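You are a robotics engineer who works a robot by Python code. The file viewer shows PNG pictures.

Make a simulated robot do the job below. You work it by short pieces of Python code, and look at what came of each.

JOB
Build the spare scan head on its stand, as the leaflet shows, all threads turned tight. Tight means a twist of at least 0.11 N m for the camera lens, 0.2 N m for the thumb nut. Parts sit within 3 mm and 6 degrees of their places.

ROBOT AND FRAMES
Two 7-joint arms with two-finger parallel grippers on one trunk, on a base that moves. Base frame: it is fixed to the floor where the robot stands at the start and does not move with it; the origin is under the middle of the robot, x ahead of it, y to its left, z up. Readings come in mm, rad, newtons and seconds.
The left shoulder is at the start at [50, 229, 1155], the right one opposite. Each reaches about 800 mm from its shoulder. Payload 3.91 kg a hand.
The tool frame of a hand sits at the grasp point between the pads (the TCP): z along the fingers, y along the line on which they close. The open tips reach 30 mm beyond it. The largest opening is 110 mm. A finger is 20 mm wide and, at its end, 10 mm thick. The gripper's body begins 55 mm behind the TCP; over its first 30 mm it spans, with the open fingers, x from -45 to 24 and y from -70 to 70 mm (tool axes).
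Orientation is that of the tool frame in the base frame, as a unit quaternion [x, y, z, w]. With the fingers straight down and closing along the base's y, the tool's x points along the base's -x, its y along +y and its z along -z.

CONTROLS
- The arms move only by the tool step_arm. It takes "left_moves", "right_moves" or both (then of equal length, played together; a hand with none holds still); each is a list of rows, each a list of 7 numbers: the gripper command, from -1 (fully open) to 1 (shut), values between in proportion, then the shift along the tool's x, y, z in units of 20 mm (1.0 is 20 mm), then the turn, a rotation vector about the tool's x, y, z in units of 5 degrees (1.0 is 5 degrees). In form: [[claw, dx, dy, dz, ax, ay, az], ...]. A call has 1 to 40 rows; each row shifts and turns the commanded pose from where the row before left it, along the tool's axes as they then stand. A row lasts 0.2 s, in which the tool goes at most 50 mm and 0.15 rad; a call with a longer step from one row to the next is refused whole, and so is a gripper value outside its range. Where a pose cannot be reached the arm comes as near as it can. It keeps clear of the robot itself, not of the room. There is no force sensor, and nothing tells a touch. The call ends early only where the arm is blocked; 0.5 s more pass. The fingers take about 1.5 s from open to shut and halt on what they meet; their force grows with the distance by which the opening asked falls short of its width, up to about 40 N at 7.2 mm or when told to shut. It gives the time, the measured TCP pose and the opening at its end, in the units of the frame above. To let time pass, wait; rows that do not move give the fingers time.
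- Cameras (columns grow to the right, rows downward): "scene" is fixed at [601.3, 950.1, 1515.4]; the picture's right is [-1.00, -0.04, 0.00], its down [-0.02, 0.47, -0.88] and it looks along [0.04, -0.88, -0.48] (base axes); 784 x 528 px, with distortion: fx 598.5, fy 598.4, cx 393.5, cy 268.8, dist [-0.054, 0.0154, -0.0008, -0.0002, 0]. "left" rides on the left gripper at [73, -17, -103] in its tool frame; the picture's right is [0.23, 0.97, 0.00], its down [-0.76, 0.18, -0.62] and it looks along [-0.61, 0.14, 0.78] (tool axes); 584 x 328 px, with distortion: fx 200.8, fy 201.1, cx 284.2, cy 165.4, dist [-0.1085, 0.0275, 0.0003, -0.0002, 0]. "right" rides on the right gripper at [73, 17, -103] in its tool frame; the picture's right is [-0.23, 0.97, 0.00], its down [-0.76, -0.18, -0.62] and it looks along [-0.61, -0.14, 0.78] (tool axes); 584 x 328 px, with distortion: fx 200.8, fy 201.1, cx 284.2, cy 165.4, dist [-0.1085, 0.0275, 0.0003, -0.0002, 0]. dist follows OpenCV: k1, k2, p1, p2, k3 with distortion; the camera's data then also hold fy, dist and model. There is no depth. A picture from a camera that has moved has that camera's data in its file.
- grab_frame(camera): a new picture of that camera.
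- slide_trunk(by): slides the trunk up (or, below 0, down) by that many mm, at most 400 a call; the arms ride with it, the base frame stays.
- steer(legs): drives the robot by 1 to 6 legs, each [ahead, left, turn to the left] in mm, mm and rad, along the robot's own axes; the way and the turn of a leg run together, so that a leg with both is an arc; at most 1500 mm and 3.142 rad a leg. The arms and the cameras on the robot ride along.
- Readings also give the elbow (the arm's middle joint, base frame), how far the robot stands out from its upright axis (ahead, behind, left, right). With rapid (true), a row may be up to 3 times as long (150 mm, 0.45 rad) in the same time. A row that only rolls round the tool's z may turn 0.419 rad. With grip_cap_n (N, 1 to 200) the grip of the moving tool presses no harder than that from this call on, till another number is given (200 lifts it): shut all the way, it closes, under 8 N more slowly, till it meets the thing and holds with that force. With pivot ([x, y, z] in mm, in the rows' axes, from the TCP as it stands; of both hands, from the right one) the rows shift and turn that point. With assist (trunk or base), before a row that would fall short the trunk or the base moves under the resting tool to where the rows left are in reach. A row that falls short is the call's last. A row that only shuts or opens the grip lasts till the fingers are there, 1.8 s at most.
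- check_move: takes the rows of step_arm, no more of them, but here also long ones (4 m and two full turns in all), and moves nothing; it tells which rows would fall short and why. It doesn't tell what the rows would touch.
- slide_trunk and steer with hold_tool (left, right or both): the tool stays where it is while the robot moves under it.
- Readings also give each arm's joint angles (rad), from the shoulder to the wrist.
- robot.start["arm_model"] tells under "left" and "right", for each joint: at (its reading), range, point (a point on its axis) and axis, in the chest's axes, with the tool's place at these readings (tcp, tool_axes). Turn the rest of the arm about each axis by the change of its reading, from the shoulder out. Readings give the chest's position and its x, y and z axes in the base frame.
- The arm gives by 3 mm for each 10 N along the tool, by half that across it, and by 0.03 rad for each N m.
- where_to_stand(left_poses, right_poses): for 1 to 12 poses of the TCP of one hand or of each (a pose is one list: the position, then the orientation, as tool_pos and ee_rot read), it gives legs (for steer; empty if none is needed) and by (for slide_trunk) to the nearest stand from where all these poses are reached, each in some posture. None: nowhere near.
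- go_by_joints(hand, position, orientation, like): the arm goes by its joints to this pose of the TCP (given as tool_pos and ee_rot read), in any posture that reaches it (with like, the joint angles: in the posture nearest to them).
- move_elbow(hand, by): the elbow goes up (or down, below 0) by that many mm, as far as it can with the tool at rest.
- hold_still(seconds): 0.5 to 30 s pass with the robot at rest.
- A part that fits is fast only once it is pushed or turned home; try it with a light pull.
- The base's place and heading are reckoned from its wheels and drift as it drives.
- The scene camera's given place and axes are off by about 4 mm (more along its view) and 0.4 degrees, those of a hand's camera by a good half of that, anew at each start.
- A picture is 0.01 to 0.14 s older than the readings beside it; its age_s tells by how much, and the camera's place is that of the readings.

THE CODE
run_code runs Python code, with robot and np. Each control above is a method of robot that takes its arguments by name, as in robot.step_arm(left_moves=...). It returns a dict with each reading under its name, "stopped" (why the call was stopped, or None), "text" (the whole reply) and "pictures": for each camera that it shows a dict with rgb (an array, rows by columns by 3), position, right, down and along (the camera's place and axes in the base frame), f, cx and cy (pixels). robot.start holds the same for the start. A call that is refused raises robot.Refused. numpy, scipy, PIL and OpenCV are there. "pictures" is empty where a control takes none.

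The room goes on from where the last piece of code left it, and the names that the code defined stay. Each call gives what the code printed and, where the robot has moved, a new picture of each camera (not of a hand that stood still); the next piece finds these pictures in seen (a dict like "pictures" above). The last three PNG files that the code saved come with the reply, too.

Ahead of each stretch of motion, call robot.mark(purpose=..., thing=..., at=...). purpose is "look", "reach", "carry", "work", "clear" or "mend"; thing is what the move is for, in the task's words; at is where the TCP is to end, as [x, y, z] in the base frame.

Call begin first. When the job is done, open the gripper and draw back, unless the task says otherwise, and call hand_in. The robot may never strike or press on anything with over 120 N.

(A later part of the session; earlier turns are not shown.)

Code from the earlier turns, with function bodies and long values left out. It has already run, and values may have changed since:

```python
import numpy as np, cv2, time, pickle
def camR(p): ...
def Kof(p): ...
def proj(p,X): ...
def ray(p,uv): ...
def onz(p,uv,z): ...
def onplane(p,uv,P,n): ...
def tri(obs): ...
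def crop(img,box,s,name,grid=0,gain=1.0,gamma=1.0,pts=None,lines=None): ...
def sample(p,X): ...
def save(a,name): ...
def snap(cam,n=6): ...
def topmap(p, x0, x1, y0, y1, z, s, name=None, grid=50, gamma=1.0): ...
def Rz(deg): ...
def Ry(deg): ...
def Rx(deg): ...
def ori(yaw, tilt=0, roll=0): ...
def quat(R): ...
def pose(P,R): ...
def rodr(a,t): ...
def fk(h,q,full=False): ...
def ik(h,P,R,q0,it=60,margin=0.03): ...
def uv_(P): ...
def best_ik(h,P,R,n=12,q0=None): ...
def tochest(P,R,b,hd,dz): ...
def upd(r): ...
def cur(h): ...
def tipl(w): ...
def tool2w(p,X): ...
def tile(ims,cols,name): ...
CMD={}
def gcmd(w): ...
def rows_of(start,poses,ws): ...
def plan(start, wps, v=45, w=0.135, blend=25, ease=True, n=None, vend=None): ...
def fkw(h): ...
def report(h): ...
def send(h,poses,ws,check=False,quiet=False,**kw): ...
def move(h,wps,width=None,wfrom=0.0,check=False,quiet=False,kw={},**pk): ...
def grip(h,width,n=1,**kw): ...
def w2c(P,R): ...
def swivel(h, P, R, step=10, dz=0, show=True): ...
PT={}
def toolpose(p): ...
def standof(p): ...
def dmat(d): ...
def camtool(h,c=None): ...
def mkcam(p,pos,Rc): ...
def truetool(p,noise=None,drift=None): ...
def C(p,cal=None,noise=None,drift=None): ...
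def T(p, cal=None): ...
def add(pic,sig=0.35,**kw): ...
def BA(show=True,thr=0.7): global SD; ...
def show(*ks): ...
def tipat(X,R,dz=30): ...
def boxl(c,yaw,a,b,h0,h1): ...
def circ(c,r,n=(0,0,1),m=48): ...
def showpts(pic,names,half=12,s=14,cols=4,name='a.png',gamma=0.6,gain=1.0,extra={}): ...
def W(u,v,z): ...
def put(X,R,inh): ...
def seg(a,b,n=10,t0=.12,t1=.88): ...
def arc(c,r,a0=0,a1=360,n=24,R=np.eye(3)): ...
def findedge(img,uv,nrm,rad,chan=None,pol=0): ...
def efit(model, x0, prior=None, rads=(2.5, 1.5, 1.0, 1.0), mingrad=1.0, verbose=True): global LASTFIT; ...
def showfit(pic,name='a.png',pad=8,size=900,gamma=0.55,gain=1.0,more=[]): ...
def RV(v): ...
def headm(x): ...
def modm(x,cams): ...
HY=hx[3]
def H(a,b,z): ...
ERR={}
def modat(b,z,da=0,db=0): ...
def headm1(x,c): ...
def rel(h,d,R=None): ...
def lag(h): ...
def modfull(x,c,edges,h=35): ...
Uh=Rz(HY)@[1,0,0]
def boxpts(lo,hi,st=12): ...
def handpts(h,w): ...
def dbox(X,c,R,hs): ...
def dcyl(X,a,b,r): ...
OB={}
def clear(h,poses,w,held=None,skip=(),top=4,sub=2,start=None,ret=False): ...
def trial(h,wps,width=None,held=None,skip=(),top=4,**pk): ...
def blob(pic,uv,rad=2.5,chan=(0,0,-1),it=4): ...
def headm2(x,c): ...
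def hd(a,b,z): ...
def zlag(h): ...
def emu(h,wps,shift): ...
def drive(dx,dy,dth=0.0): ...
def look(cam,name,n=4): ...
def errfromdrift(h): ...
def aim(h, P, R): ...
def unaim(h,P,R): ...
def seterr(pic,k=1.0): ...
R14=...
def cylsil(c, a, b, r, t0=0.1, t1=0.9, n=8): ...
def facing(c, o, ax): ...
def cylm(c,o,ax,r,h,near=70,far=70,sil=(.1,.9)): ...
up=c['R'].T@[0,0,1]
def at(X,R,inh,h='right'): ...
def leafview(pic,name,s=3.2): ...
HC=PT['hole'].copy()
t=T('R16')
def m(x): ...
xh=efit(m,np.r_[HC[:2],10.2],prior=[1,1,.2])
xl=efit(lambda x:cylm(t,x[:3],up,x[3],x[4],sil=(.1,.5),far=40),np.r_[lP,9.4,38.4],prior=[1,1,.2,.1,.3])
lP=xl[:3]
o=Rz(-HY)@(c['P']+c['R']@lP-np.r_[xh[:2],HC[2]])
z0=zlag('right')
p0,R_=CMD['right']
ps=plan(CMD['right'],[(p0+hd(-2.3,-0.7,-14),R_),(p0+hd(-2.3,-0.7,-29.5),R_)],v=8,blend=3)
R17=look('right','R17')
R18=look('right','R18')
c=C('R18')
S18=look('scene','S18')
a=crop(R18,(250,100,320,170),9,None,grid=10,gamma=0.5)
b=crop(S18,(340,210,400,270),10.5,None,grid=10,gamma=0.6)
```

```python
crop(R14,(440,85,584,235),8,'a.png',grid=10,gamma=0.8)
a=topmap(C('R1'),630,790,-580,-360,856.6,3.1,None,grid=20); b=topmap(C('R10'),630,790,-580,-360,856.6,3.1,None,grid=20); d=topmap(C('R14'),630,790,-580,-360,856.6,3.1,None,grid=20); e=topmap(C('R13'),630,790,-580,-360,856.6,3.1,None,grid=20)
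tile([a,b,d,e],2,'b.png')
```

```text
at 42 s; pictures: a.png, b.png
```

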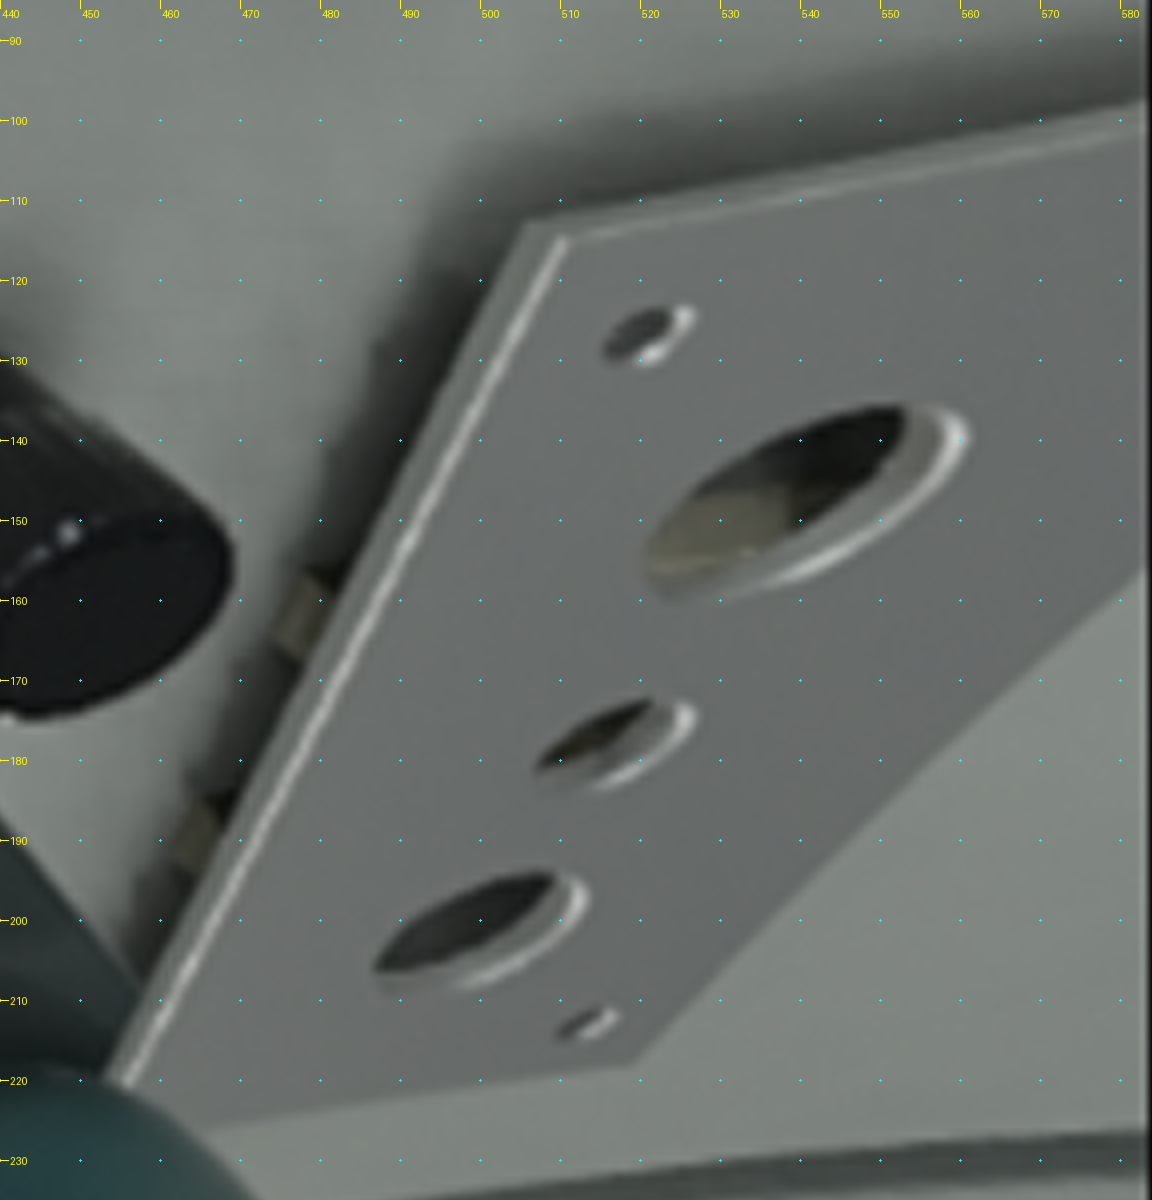

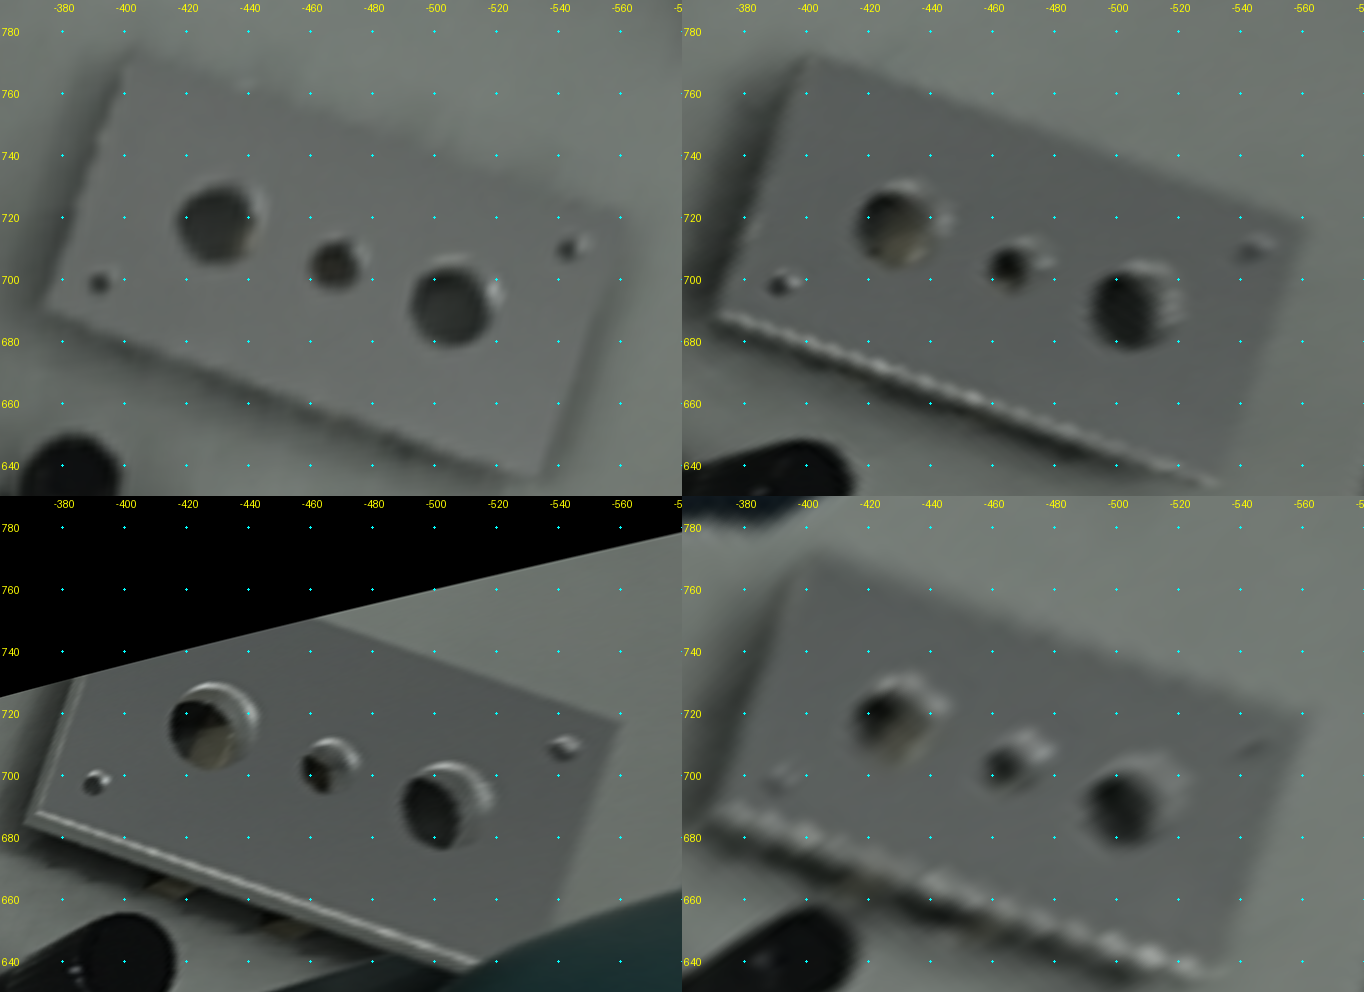

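```python
P0,R0_=CMD['right']
robot.mark(purpose='clear',thing='laser module',at=list(P0+[0,0,60]))
e=rel('right',[0,0,6]); r=send('right',[e,e],[0,34],quiet=True)
ERR['right']=(np.array([-0.5,0.4,-0.3]),np.eye(3))
pc=np.array([703.5,-467,856.6]); Rg=ori(-19-90); g=aim('right',*tipat(pc-[0,0,8],Rg))
wps=[(P0+[0,0,62],R0_),([665,-230,1110],Rg),(g[0]+[0,10,120],g[1]),(g[0]+[0,0,45],g[1]),g]
OB['lens1']=lambda X:dcyl(X,np.array([632,-381,840.]),np.array([632,-381,880.]),16)
print(onz(C('R13'),[178,131.5],876.5),onz(C('R14'),[453,162],876.5))
if trial('right',wps,width=106,blend=18,top=6):
    robot.mark(purpose='reach',thing='cover plate',at=list(g[0]))
    r=move('right',wps,width=106,wfrom=0.15,blend=18)
    R19=look('right','R19'); S19=look('scene','S19'); c=C('R19')
    crop(R19,(170,0,420,200),5.5,'a.png',grid=10,gamma=0.7,lines=[proj(c,np.concatenate([seg(l[i],l[i+1],10,0,1) for i in range(4)])) for l in boxl(pc,-19,88,170,0,0)[:1]])
    crop(S19,(335,205,410,270),12,'b.png',grid=5,gamma=0.6,pts=proj(C('S0'),np.array([H(0,0,z) for z in(0,5,10,15,20)]+[H(0,s*40,20) for s in(-1,1)])))
```

```text
[ 628.57 -373.3   876.5 ] [ 629.4  -375.39  876.5 ]
clearance: [('table', (10.9, 14, 'tip')), ('head', (16.0, 1, 'tip')), ('studs', (36.5, 3, 'tip')), ('lens1', (37.9, 14, 'finger')), ('mod1', (40.4, 1, 'tip')), ('leaflet', (87.7, 14, 'camera'))]
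14 rows: every row is in reach
right t=47.1 P=[ 704.  -466.8  877.8] err=[ 0.67 -0.47 -1.1 ] rot_err(deg,tool)=[ 0.07 -0.09  0.08] fk-cmd=[ 0.98  0.18 -0.99] w=106.1 q=[ 1.68  1.31 -2.03  1.24 -1.43  1.25 -0.96] elbow=[426.0, -527.3, 1160.8] chest=[98.0, -87.7, 1158.0] stopped=None
at 47 s; pictures: scene, right, a.png, b.png
```

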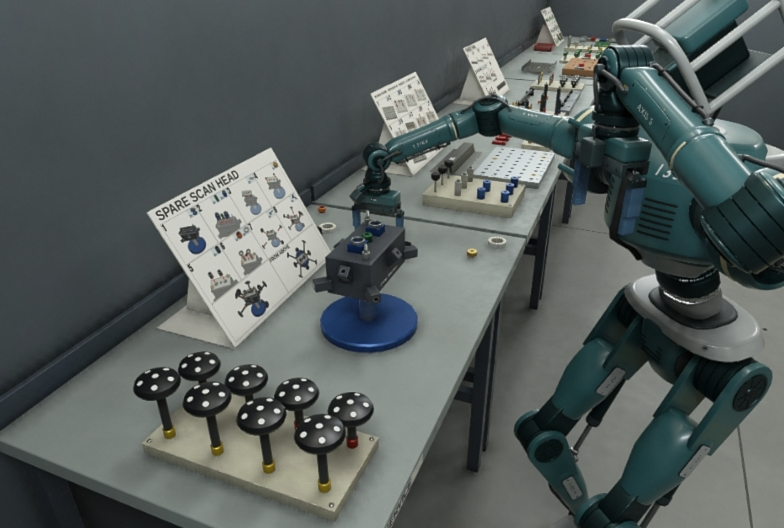

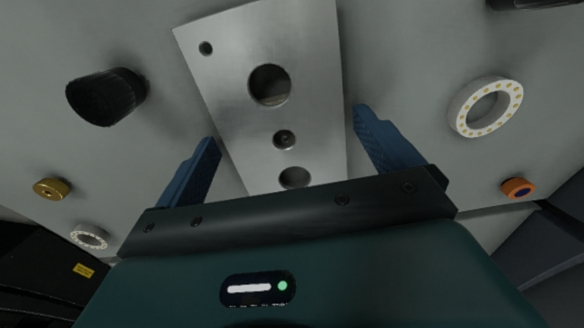

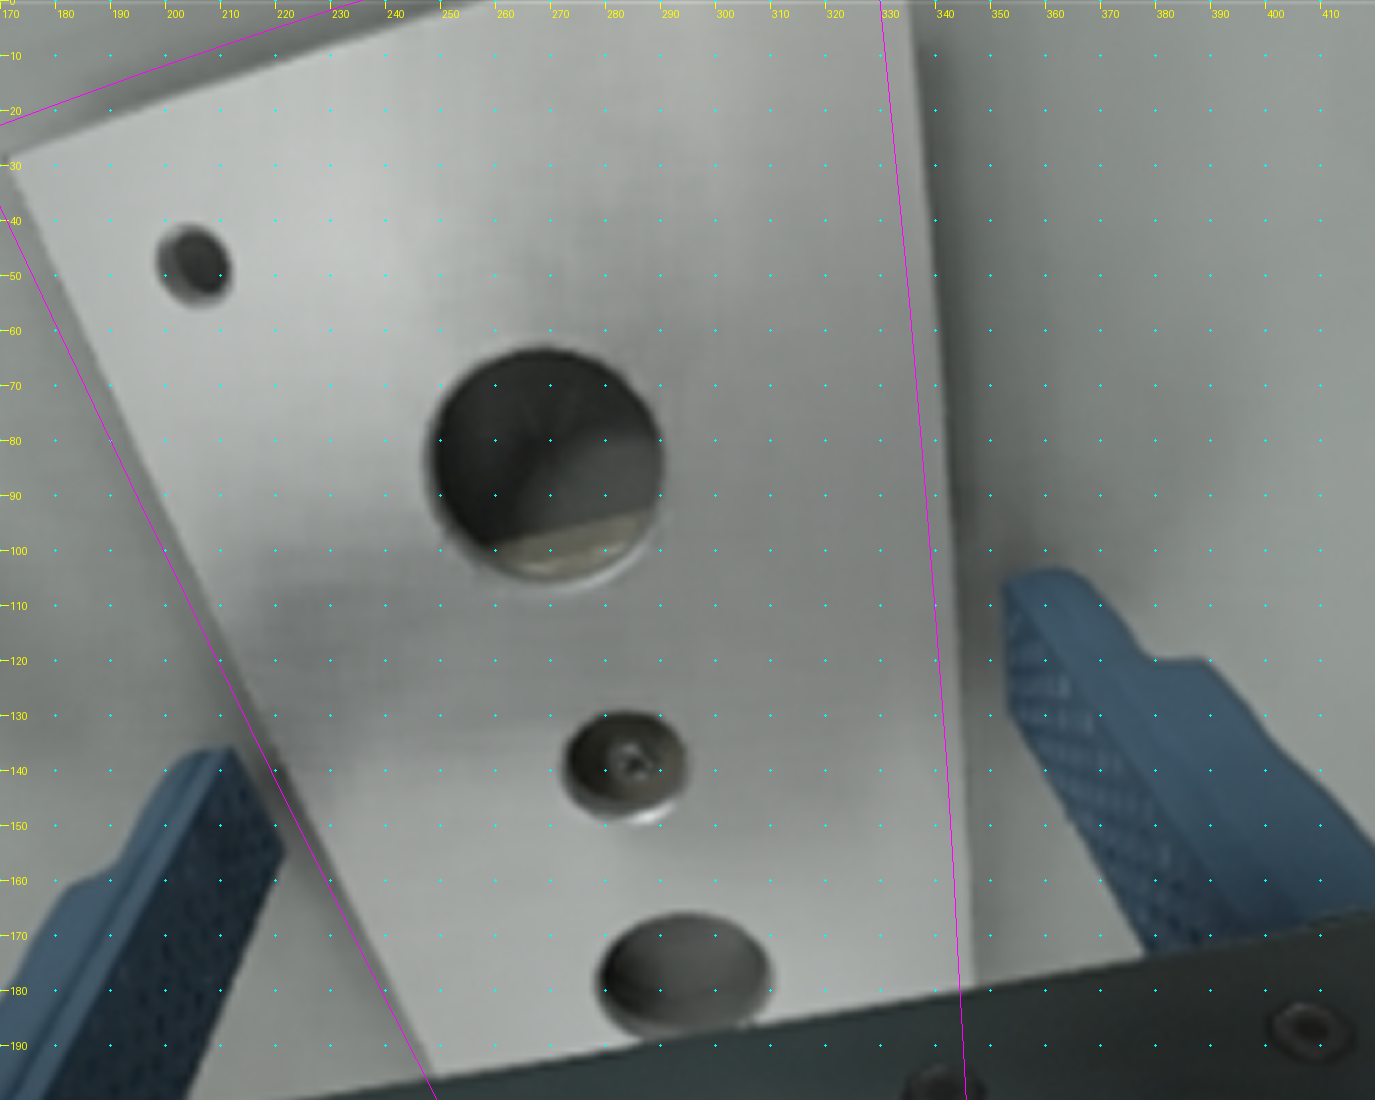

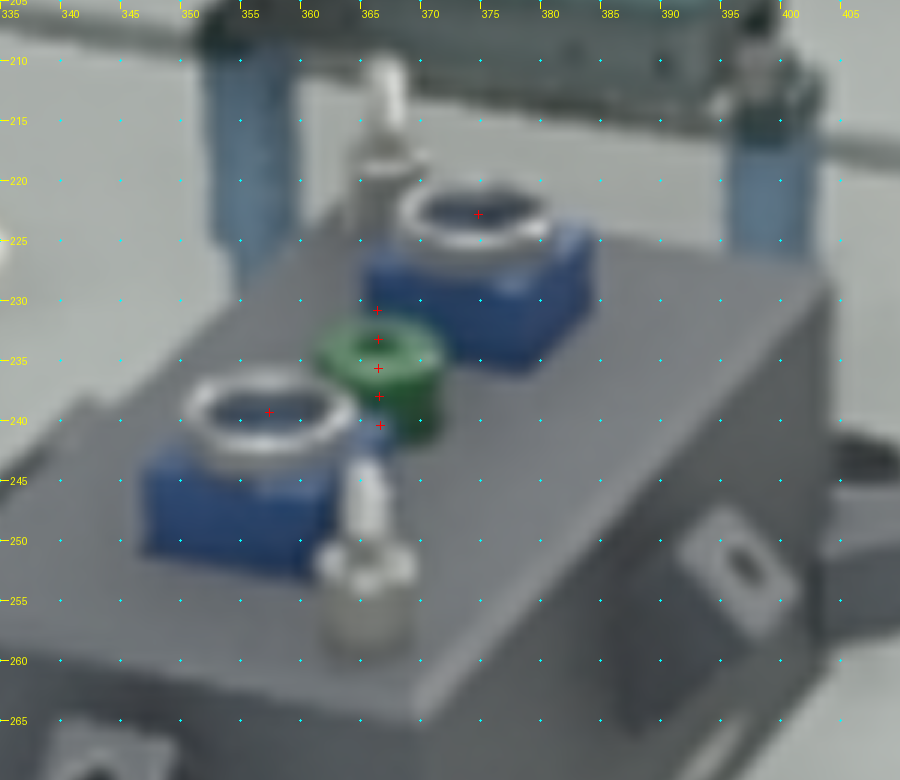

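```python
t=T('R19'); c=C('R19')
pR0=c['R'].T@Rz(-19)
def platem(x,t,side=True):
    R=pR0@RV(x[3:6]); o=x[:3]; k=lambda a,b:o+R@[a,b,0]; hw,hl=x[6],x[7]
    out=[(t,arc(k(0,40),x[8],-100,100,16,R@Rz(90))),(t,arc(k(0,0),x[9],-100,100,10,R@Rz(90))),(t,arc(k(0,-40),x[8],-90,90,10,R@Rz(90))),(t,arc(k(-30,70),x[10],0,360,12,R)),
         (t,seg(k(-hw,hl),k(0,hl),10,.1,.9)),(t,seg(k(-hw,hl),k(-hw,15),12,.05,1)),(t,seg(k(hw,70),k(hw,15),12,.05,1))]
    if side: out+=[(t,seg(k(-hw,-15),k(-hw,-50),8)),(t,seg(k(hw,-15),k(hw,-40),8))]
    return out
p0=c['R'].T@(pc+2.5*Uh-c['P']); print(p0)
xp=efit(lambda x:platem(x,t),np.r_[p0,0,0,0,44,85,14,8.5,4],prior=[3,3,2,.3,.3,2,1,2,1,1,1],rads=(4,2.5,1.5,1)); showfit('R19','a.png',size=900,gamma=.8)
print(c['P']+c['R']@xp[:3])
```

```text
[-0.36  1.29 21.16]
fit [-2.55  0.63 22.86  0.09 -0.7  -0.3  44.71 87.36 13.78  8.53  3.98] sd [0.07 0.06 0.22 0.12 0.25 0.05 0.09 0.1  0.07 0.11 0.05]
  per-curve mean/rms/used [(-0.07, 0.24, 16), (0.0, 0.24, 10), (0.12, 0.23, 10), (0.01, 0.15, 11), (-0.02, 0.4, 9), (-0.18, 0.34, 12), (-0.05, 0.13, 12), (0.05, 0.1, 8), (-0.0, 0.15, 8)]
[ 704.52 -469.68  854.91]
at 47 s; pictures: a.png
```

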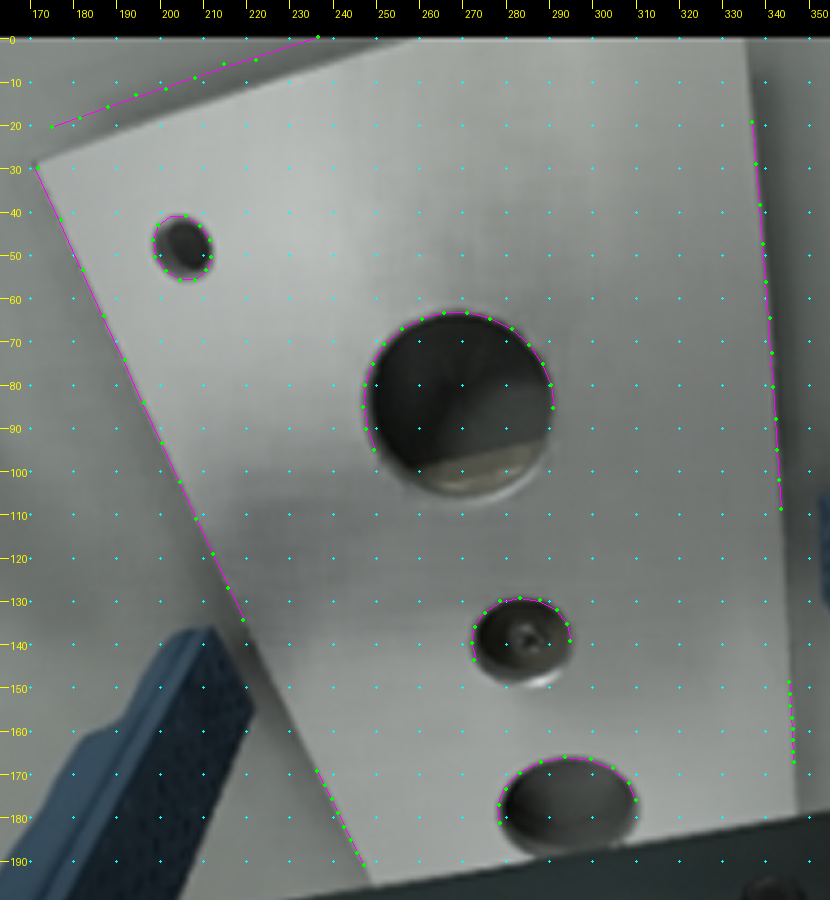

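```python
r=grip('right',0)
R20=look('right','R20'); t=T('R20')
def platem(x,t,side=True):
    R=pR0@RV(x[3:6]); o=x[:3]; k=lambda a,b:o+R@[a,b,0]; hw,hl=x[6],x[7]
    out=[(t,arc(k(0,40),x[8],-100,100,16,R@Rz(90))),(t,arc(k(0,0),x[9],-100,100,10,R@Rz(90))),(t,arc(k(0,-40),x[8],-90,90,10,R@Rz(90))),(t,arc(k(-30,70),x[10],0,360,12,R)),
         (t,seg(k(-hw,hl),k(0,hl),10,.1,.9)),(t,seg(k(-hw,hl),k(-hw,20),12,.05,1)),(t,seg(k(hw,70),k(hw,20),12,.05,1))]
    return out
x0=xp.copy(); x0[7]=82.5; x0[1]=0; x0[3:6]=0
xp=efit(lambda x:platem(x,t),x0,prior=[2,2,1,.5,.5,1,.5,2,.3,.3,.3],rads=(3,1.5,1,1)); showfit('R20','a.png',size=700,gamma=.8)
add('R19',plate=proj(T('R19'),[-2.55,0.63,22.86]))
showpts('R19',['ring2','cap','nut1','ring1'],half=42,s=8,cols=2,name='b.png')
```

```text
right t=48.2 P=[ 704.1 -466.9  877.8] err=[ 0.77 -0.57 -1.1 ] rot_err(deg,tool)=[0.   0.   0.08] fk-cmd=[ 1.66  0.99 -0.34] w=89.5 q=[ 1.68  1.31 -2.03  1.24 -1.43  1.25 -0.97] elbow=[426.0, -527.3, 1160.8] chest=[98.0, -87.7, 1158.0] stopped=None
fit [-2.46 -0.27 22.74  0.18 -1.35 -0.05 44.68 82.51 13.79  8.57  4.03] sd [0.06 0.06 0.17 0.18 0.28 0.08 0.09 2.   0.05 0.08 0.05]
  per-curve mean/rms/used [(-0.01, 0.18, 16), (0.01, 0.17, 10), (0.1, 0.17, 10), (0.01, 0.11, 12), None, (-0.05, 0.21, 12), (0.0, 0.14, 12)]
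at 48 s; pictures: scene, right, a.png, b.png
```

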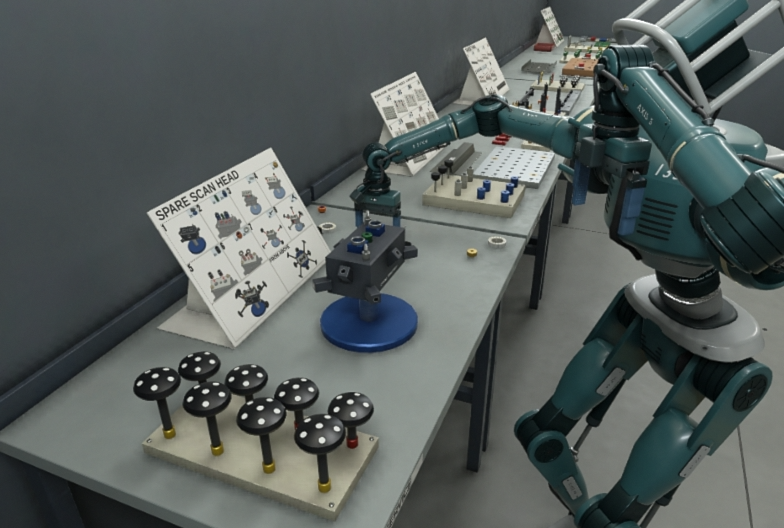

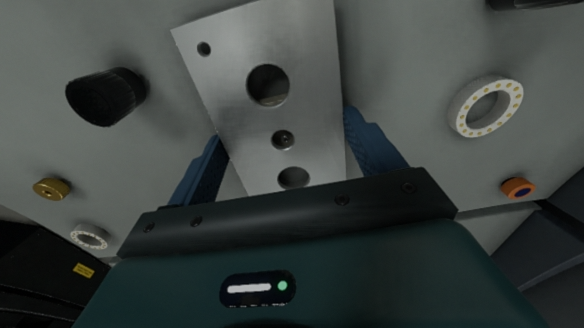

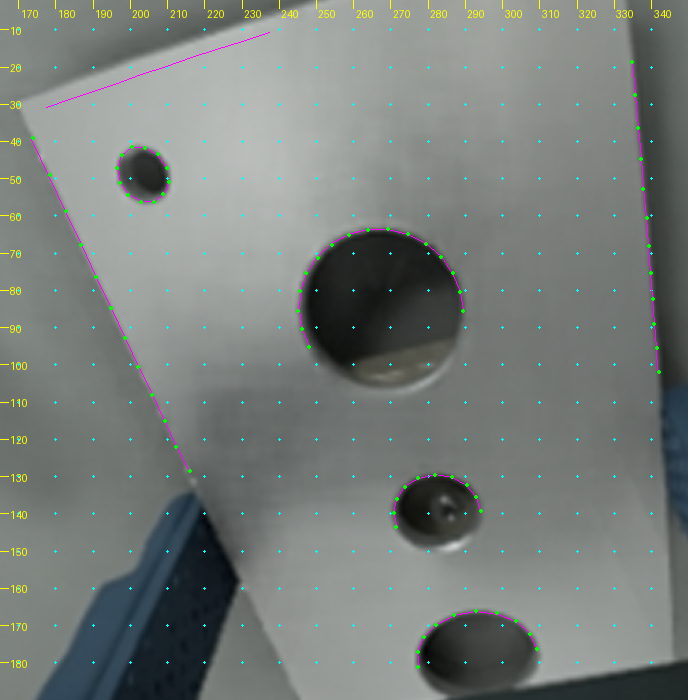

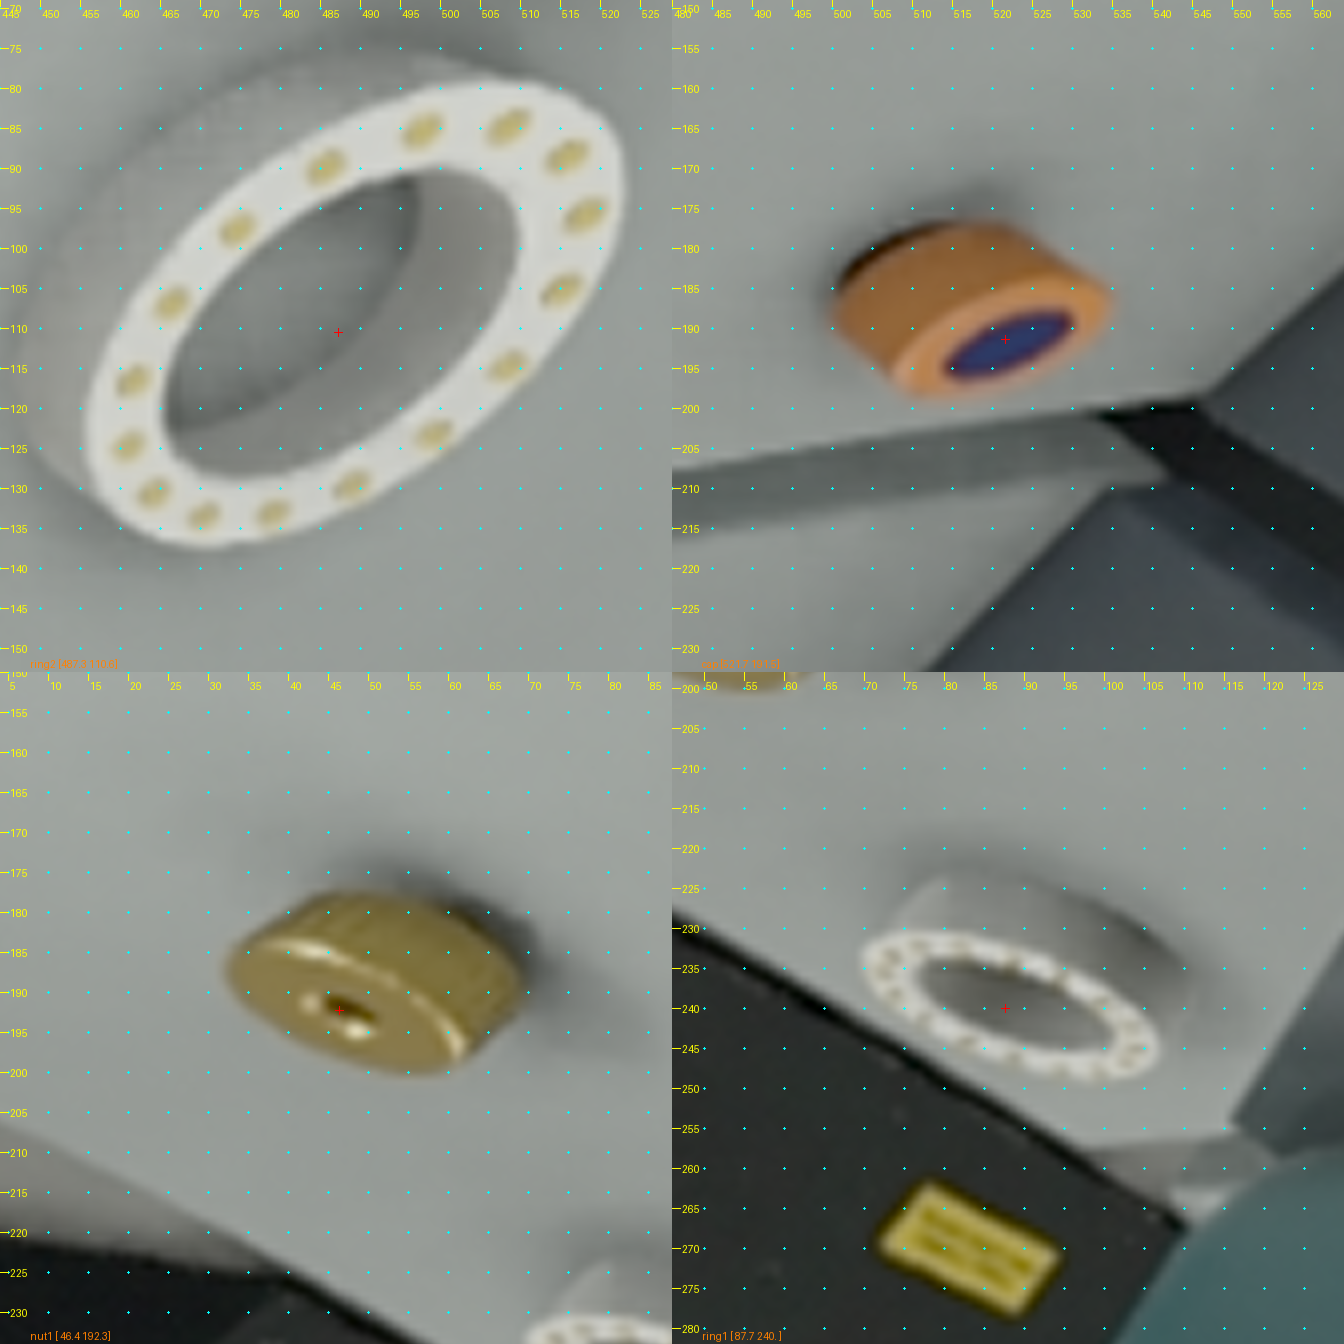

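```python
c=C('R19')
for i in range(0,16,2):
    uv=proj(c,PT[f'led{i}']); b=blob('R19',uv,2.5,(1,0.5,-1.5)); add('R19',sig=.25,**{f'led{i}':b})
add('R19',cap=(522.1,192.2),nut1=(46.6,192.8),ring1=(88.2,239.8))
BA(); show('hole','studL','studR','plate','nut1','ring2'); HC=PT['hole'].copy()
t=T('R20'); pR0=C('R19')['R'].T@Rz(-19)
x0=xp.copy(); x0[7]=85; x0[3:6]=0
xp=efit(lambda x:platem(x,t),x0,prior=[2,2,1,.3,.3,1,.5,2,.3,.3,.3],rads=(2,1.5,1,1))
pP=xp[:3]; pR=pR0@RV([0,0,xp[5]])
held=pP+boxpts([-45,-85,-4],[45,85,0],10)@pR.T
ERR['right']=(np.array([-0.3,0.5,-0.2]),RV([0,0,0]))
Rt=Rz(HY)@pR.T
hv=at(H(0,0,30+4+6),Rt,pP); P0,R0_=CMD['right']
wps=[(P0+[0,0,90],R0_),([660,-400,1110],Rt),(hv[0]+hd(0,-40,15),hv[1]),hv]
if trial('right',wps,held=held,blend=20,top=5):
    robot.mark(purpose='carry',thing='cover plate',at=list(at(H(0,0,19),Rt,pP)[0]))
    r=move('right',wps,blend=20)
    R21=look('right','R21'); c=C('R21'); S21=look('scene','S21')
    crop(R21,(160,0,380,200),6,'a.png',grid=10,gamma=0.6,lines=[proj(c,arc(H(-30,70,29.3),3,0,359)),proj(c,arc(H(0,40,20),13,0,359))],pts=proj(c,np.array([H(0,0,14),PT['sockN'],H(63,0,-14)])))
    crop(S21,(315,190,420,275),10,'b.png',grid=5,gamma=0.6)
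```

```text
cost 69.39785010609236 n 222
right [ 0.38  1.   -0.03 -0.12 -0.13 -0.01] +- [0.32 0.28 0.48 0.04 0.07 0.06]
left [-1.04  1.31  2.22  0.05 -0.06 -0.13] +- [0.54 0.43 0.67 0.11 0.14 0.12]
scene [-11.7    0.13   3.69  -0.09  -0.09   0.57] +- [1.54 2.8  2.   0.07 0.09 0.07]
drift {0: array([-0.59,  6.58,  0.75]), 2: array([ 1.51, -0.86, -0.11])}
L0 [ 0.05 -0.02  0.03 -0.01 -0.    0.01] rms 0.22 []
R0 [-0.05  0.03  0.01 -0.    0.   -0.  ] rms 0.18 []
R1 [ 0.06  0.14  0.17  0.01 -0.02 -0.03] rms 0.26 [('p2d', [-1.2, 0.3])]
R10 [ 0.14  0.18 -0.16  0.05  0.    0.02] rms 0.34 [('cap', [0.1, -1.0])]
R13 [-0.25  0.27 -0.22  0.02  0.02 -0.  ] rms 0.19 []
R14 [ 0.18 -0.25  0.08 -0.   -0.    0.  ] rms 0.12 []
R16 [ 0.15 -0.2  -0.34 -0.01 -0.01 -0.01] rms 0.22 []
R19 [-0.08  0.18 -0.04  0.01  0.02  0.  ] rms 0.08 []
R2 [-0.39  0.08 -0.46 -0.01  0.04  0.01] rms 0.17 []
R3 [ 0.3  -0.45  0.71  0.01 -0.03 -0.01] rms 0.15 []
R5 [ 0.01 -0.22  0.39 -0.07 -0.01  0.03] rms 0.21 []
R8 [-0.11  0.2  -0.04  0.    0.   -0.  ] rms 0.09 []
S0  rms 0.29 [('m1bNR', [0.1, -0.9]), ('p2c', [-1.1, 0.3])]
hole [ 693.46  -73.52 1027.32] uv [678.22 162.18] sd [0.46 0.39 0.54]
studL [ 688.15    2.39 1056.55] uv [647.88 231.96] sd [0.51 0.44 0.55]
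studR [ 698.88 -150.23 1056.53] uv [708.95  91.68] sd [0.51 0.62 0.55]
plate [ 704.68 -468.98  855.49] uv [ 820.81 -206.85] sd [0.44 0.61 0.75]
nut1 [ 464.68 -389.91  853.5 ] uv [ 568.18 -212.43] sd [0.67 0.69 0.58]
ring2 [ 847.28 -530.75  850.75] uv [ 975.85 -217.48] sd [0.36 0.36 0.5 ]
fit [-2.53 -0.25 22.85  0.16 -1.24 -0.05 44.66 84.49 13.79  8.57  4.02] sd [0.06 0.06 0.17 0.16 0.27 0.08 0.09 0.08 0.05 0.09 0.05]
  per-curve mean/rms/used [(-0.04, 0.18, 16), (-0.0, 0.17, 10), (0.1, 0.17, 10), (0.01, 0.11, 12), (-0.0, 0.16, 10), (0.0, 0.19, 12), (-0.02, 0.15, 12)]
clearance: [('studs', (6.2, 15, 'held')), ('mod1', (16.2, 15, 'held')), ('table', (21.5, 1, 'tip')), ('head', (33.0, 15, 'tip')), ('lens1', (33.9, 1, 'held'))]
15 rows: every row is in reach
right t=51.6 P=[ 691.7  -70.8 1091. ] err=[-1.6   0.02  0.64] rot_err(deg,tool)=[ 0.12  0.02 -0.04] fk-cmd=[-1.71 -0.23 -0.36] w=89.5 q=[ 1.96  0.51 -1.84  1.19 -1.23  1.63 -0.22] elbow=[518.1, -314.5, 1257.2] chest=[97.9, -88.1, 1153.1] stopped=None
at 52 s; pictures: scene, right, a.png, b.png
```

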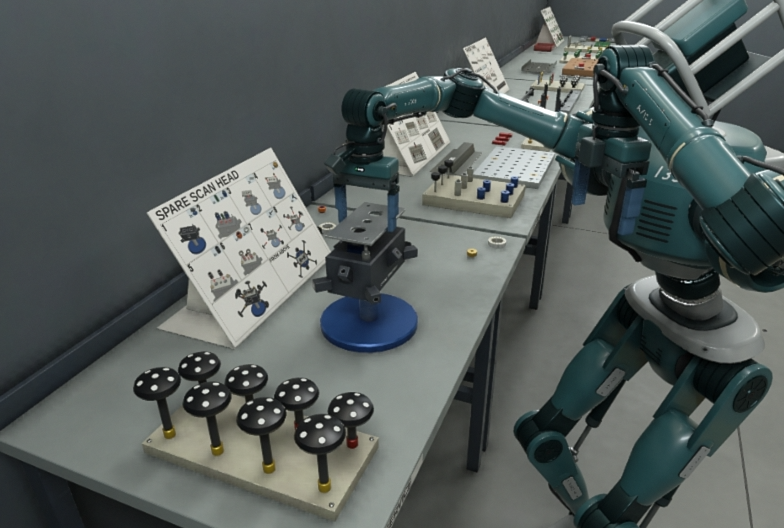

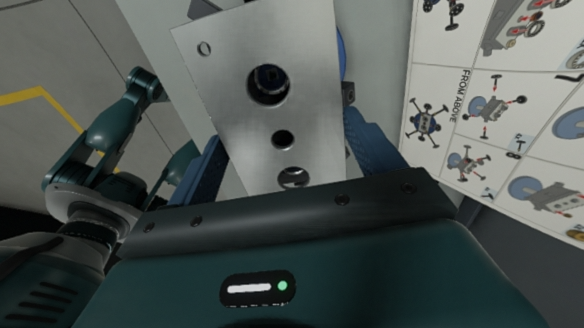

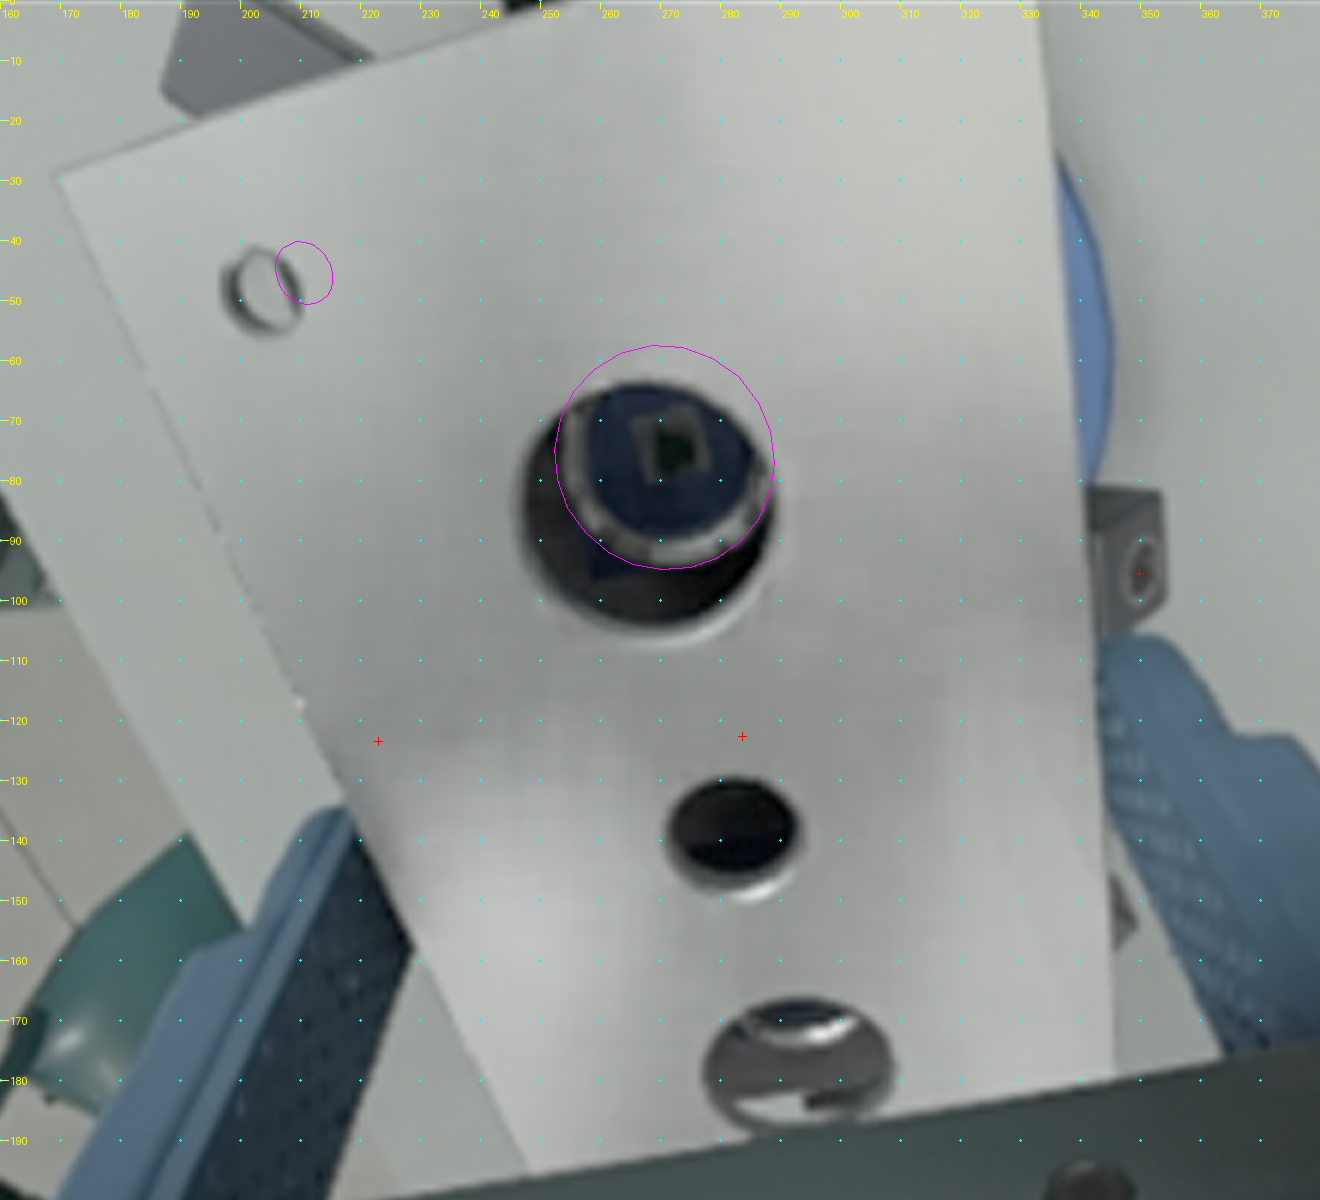

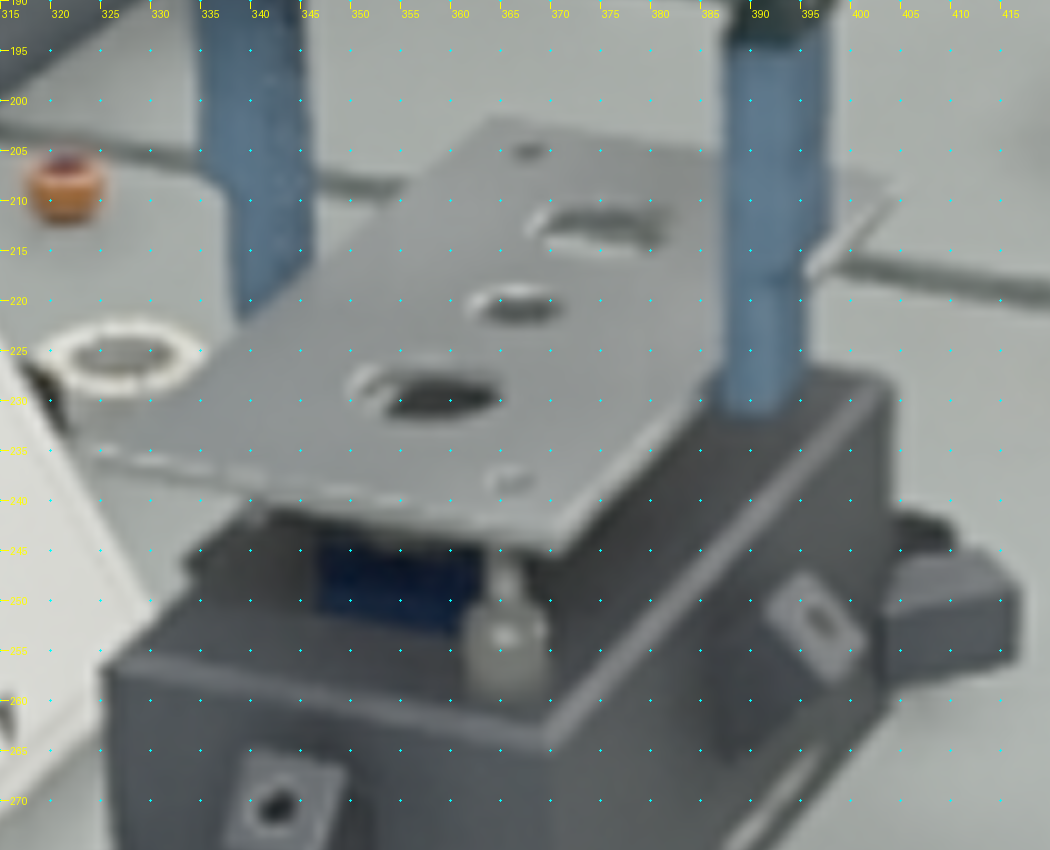

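```python
# ring size from earlier close pictures
for n in('R16','R18'):
    c=C(n); x=efit(lambda x:[(c,arc(H(x[0],x[1],20),x[2],n=30)),(c,arc(H(x[0],x[1],20),x[3],n=30))],[0,40,13,10.7],prior=[1,1,.5,.5])
    print(n,'stud',(onz(c,[210.1,36.8] if n=='R16' else [187,48],HC[2]+29.3)-HC)@Rz(HY))
c=C('R21'); t=T('R21')
x=efit(lambda x:[(c,arc(H(x[0],x[1],20),13.1,-200,-20,20,Rz(HY))),(c,arc(H(x[0],x[1],20),10.6,-200,-20,20,Rz(HY))),(c,arc(H(x[0],x[1]-80,20),13.1,-120,-60,8,Rz(HY)))],[0,40],prior=[1,1]); showfit('R21','a.png',size=800,gamma=.5)
xq=efit(lambda x:platem(x,t),xp,prior=[2,2,1,.3,.3,1,.5,2,.3,.3,.3],rads=(2,1.5,1,1))
for nm,ab in(('studL',(-30,70)),('lensL',(0,40)),('lensR',(0,-40)),('studR',(30,-70))):
    print(nm,(c['P']+c['R']@(xq[:3]+pR0@RV(xq[3:6])@[ab[0],ab[1],-4])-HC)@Rz(HY))
print([(PT[k]-HC)@Rz(HY) for k in('studL','studR')])
```

```text
fit [ 0.37 39.94 12.93 10.5 ] sd [0.06 0.06 0.05 0.07]
  per-curve mean/rms/used [(0.01, 0.23, 30), (0.01, 0.4, 30)]
R16 stud [-29.9   70.05  29.3 ]
fit [ 0.83 40.04 13.1  10.27] sd [0.05 0.04 0.04 0.04]
  per-curve mean/rms/used [(0.01, 0.34, 28), (-0.01, 0.4, 27)]
R18 stud [-29.34  69.54  29.3 ]
fit [ 1.02 40.81] sd [0.07 0.06]
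  per-curve mean/rms/used [(0.09, 0.37, 17), (-0.16, 0.38, 17), (0.08, 0.46, 7)]
fit [-2.63 -0.29 23.21  0.01  0.45 -0.22 44.86 84.52 13.71  8.57  4.02] sd [0.07 0.06 0.17 0.18 0.35 0.09 0.1  0.13 0.07 0.09 0.06]
  per-curve mean/rms/used [(-0.04, 0.27, 13), (0.01, 0.2, 10), (0.04, 0.11, 10), (-0.0, 0.2, 11), (-0.07, 0.45, 10), (-0.01, 0.14, 8), (0.07, 0.24, 12)]
studL [-30.9   69.86  36.76]
lensL [-1.   39.76 36.46]
lensR [ -1.27 -40.24  36.37]
studR [ 28.63 -70.34  36.06]
[array([-29.78,  70.02,  29.24]), array([ 30.16, -70.74,  29.22])]
at 52 s; pictures: a.png
```

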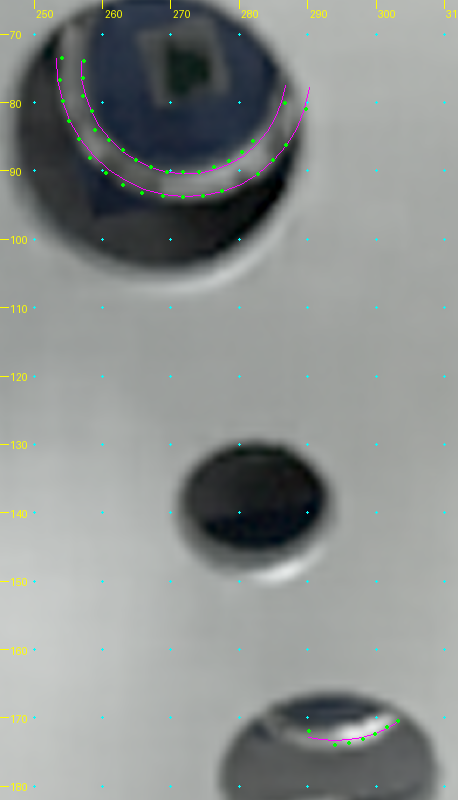

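```python
z0=zlag('right'); p0,R_=CMD['right']; R_=Rz(0.17)@R_
ps=[(p0+hd(1.7,0.9,-2.5),R_),(p0+hd(1.7,0.9,-5.5),R_),(p0+hd(1.7,0.9,-8.5),R_),(p0+hd(1.7,0.9,-11.5),R_)]
r=send('right',ps,[0]*len(ps)); print(zlag('right')-z0)
R22=look('right','R22'); c=C('R22')
print((c['P']+c['R']@(xq[:3]+pR0@[0,0,-4])-HC)@Rz(HY))
crop(R22,(180,20,320,200),6,'a.png',grid=10,gamma=0.6)
```

```text
right t=52.8 P=[ 695.   -71.9 1080.3] err=[-0.2  -1.38  1.44] rot_err(deg,tool)=[0.12 0.02 0.13] fk-cmd=[-1.51  0.35  1.41] w=89.5 q=[ 1.94  0.51 -1.85  1.19 -1.24  1.61 -0.23] elbow=[520.4, -316.5, 1251.6] chest=[96.8, -87.4, 1154.2] stopped=None
[ 0.8  -0.41  1.28]
[ 1.9  -0.03 25.19]
at 53 s; pictures: scene, right, a.png
```

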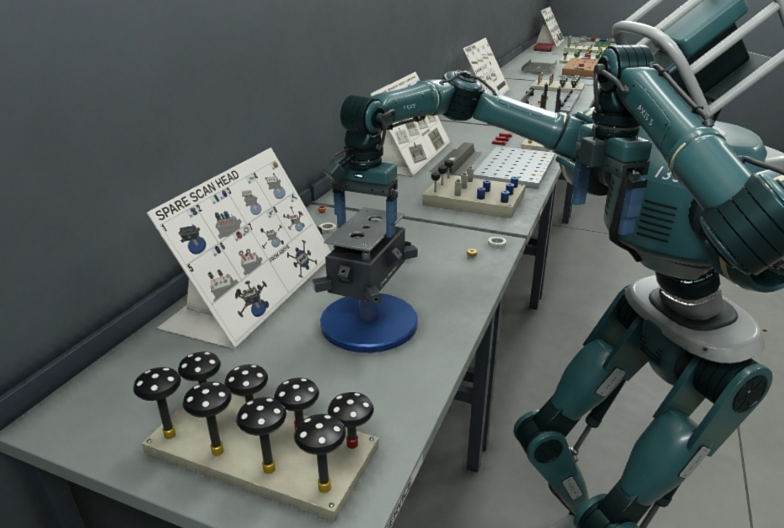

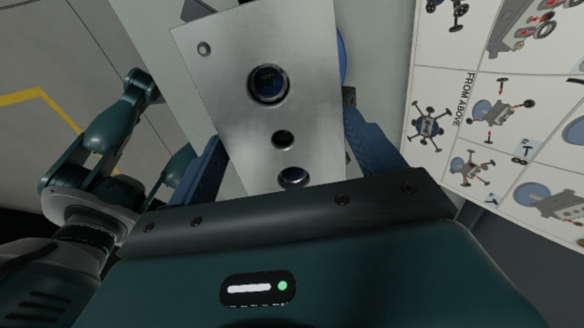

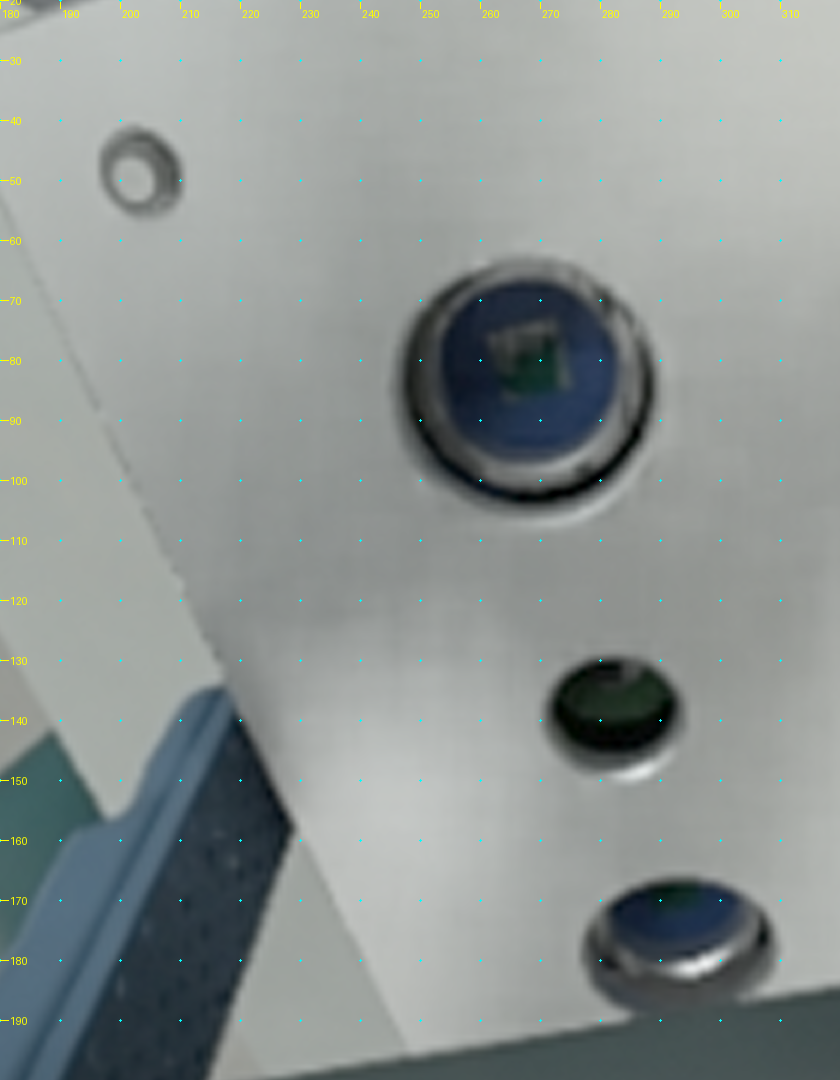

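```python
p0,R_=CMD['right']
ps=[(p0+hd(-0.4,0,-z),R_) for z in(3,6,9,12,14.5)]
r=send('right',ps,[0]*len(ps)); print(zlag('right')-z0)
R23=look('right','R23'); c=C('R23'); S23=look('scene','S23')
print((c['P']+c['R']@(xq[:3]+pR0@[0,0,-4])-HC)@Rz(HY))
a=crop(R23,(180,20,320,200),5,None,grid=10,gamma=0.6); b=crop(S23,(315,200,420,275),9,None,grid=5,gamma=0.6); tile([a,b],2,'a.png')
```

```text
right t=54.1 P=[ 694.1  -71.4 1069.4] err=[-0.72 -1.01  5.04] rot_err(deg,tool)=[0.12 0.02 0.13] fk-cmd=[-0.53  0.81  6.98] w=89.5 q=[ 1.93  0.51 -1.85  1.2  -1.25  1.59 -0.22] elbow=[519.1, -315.3, 1247.3] chest=[96.5, -87.0, 1155.2] stopped=None
[1.03 0.   5.87]
[ 1.16 -0.03 14.76]
at 54 s; pictures: scene, right, a.png
```

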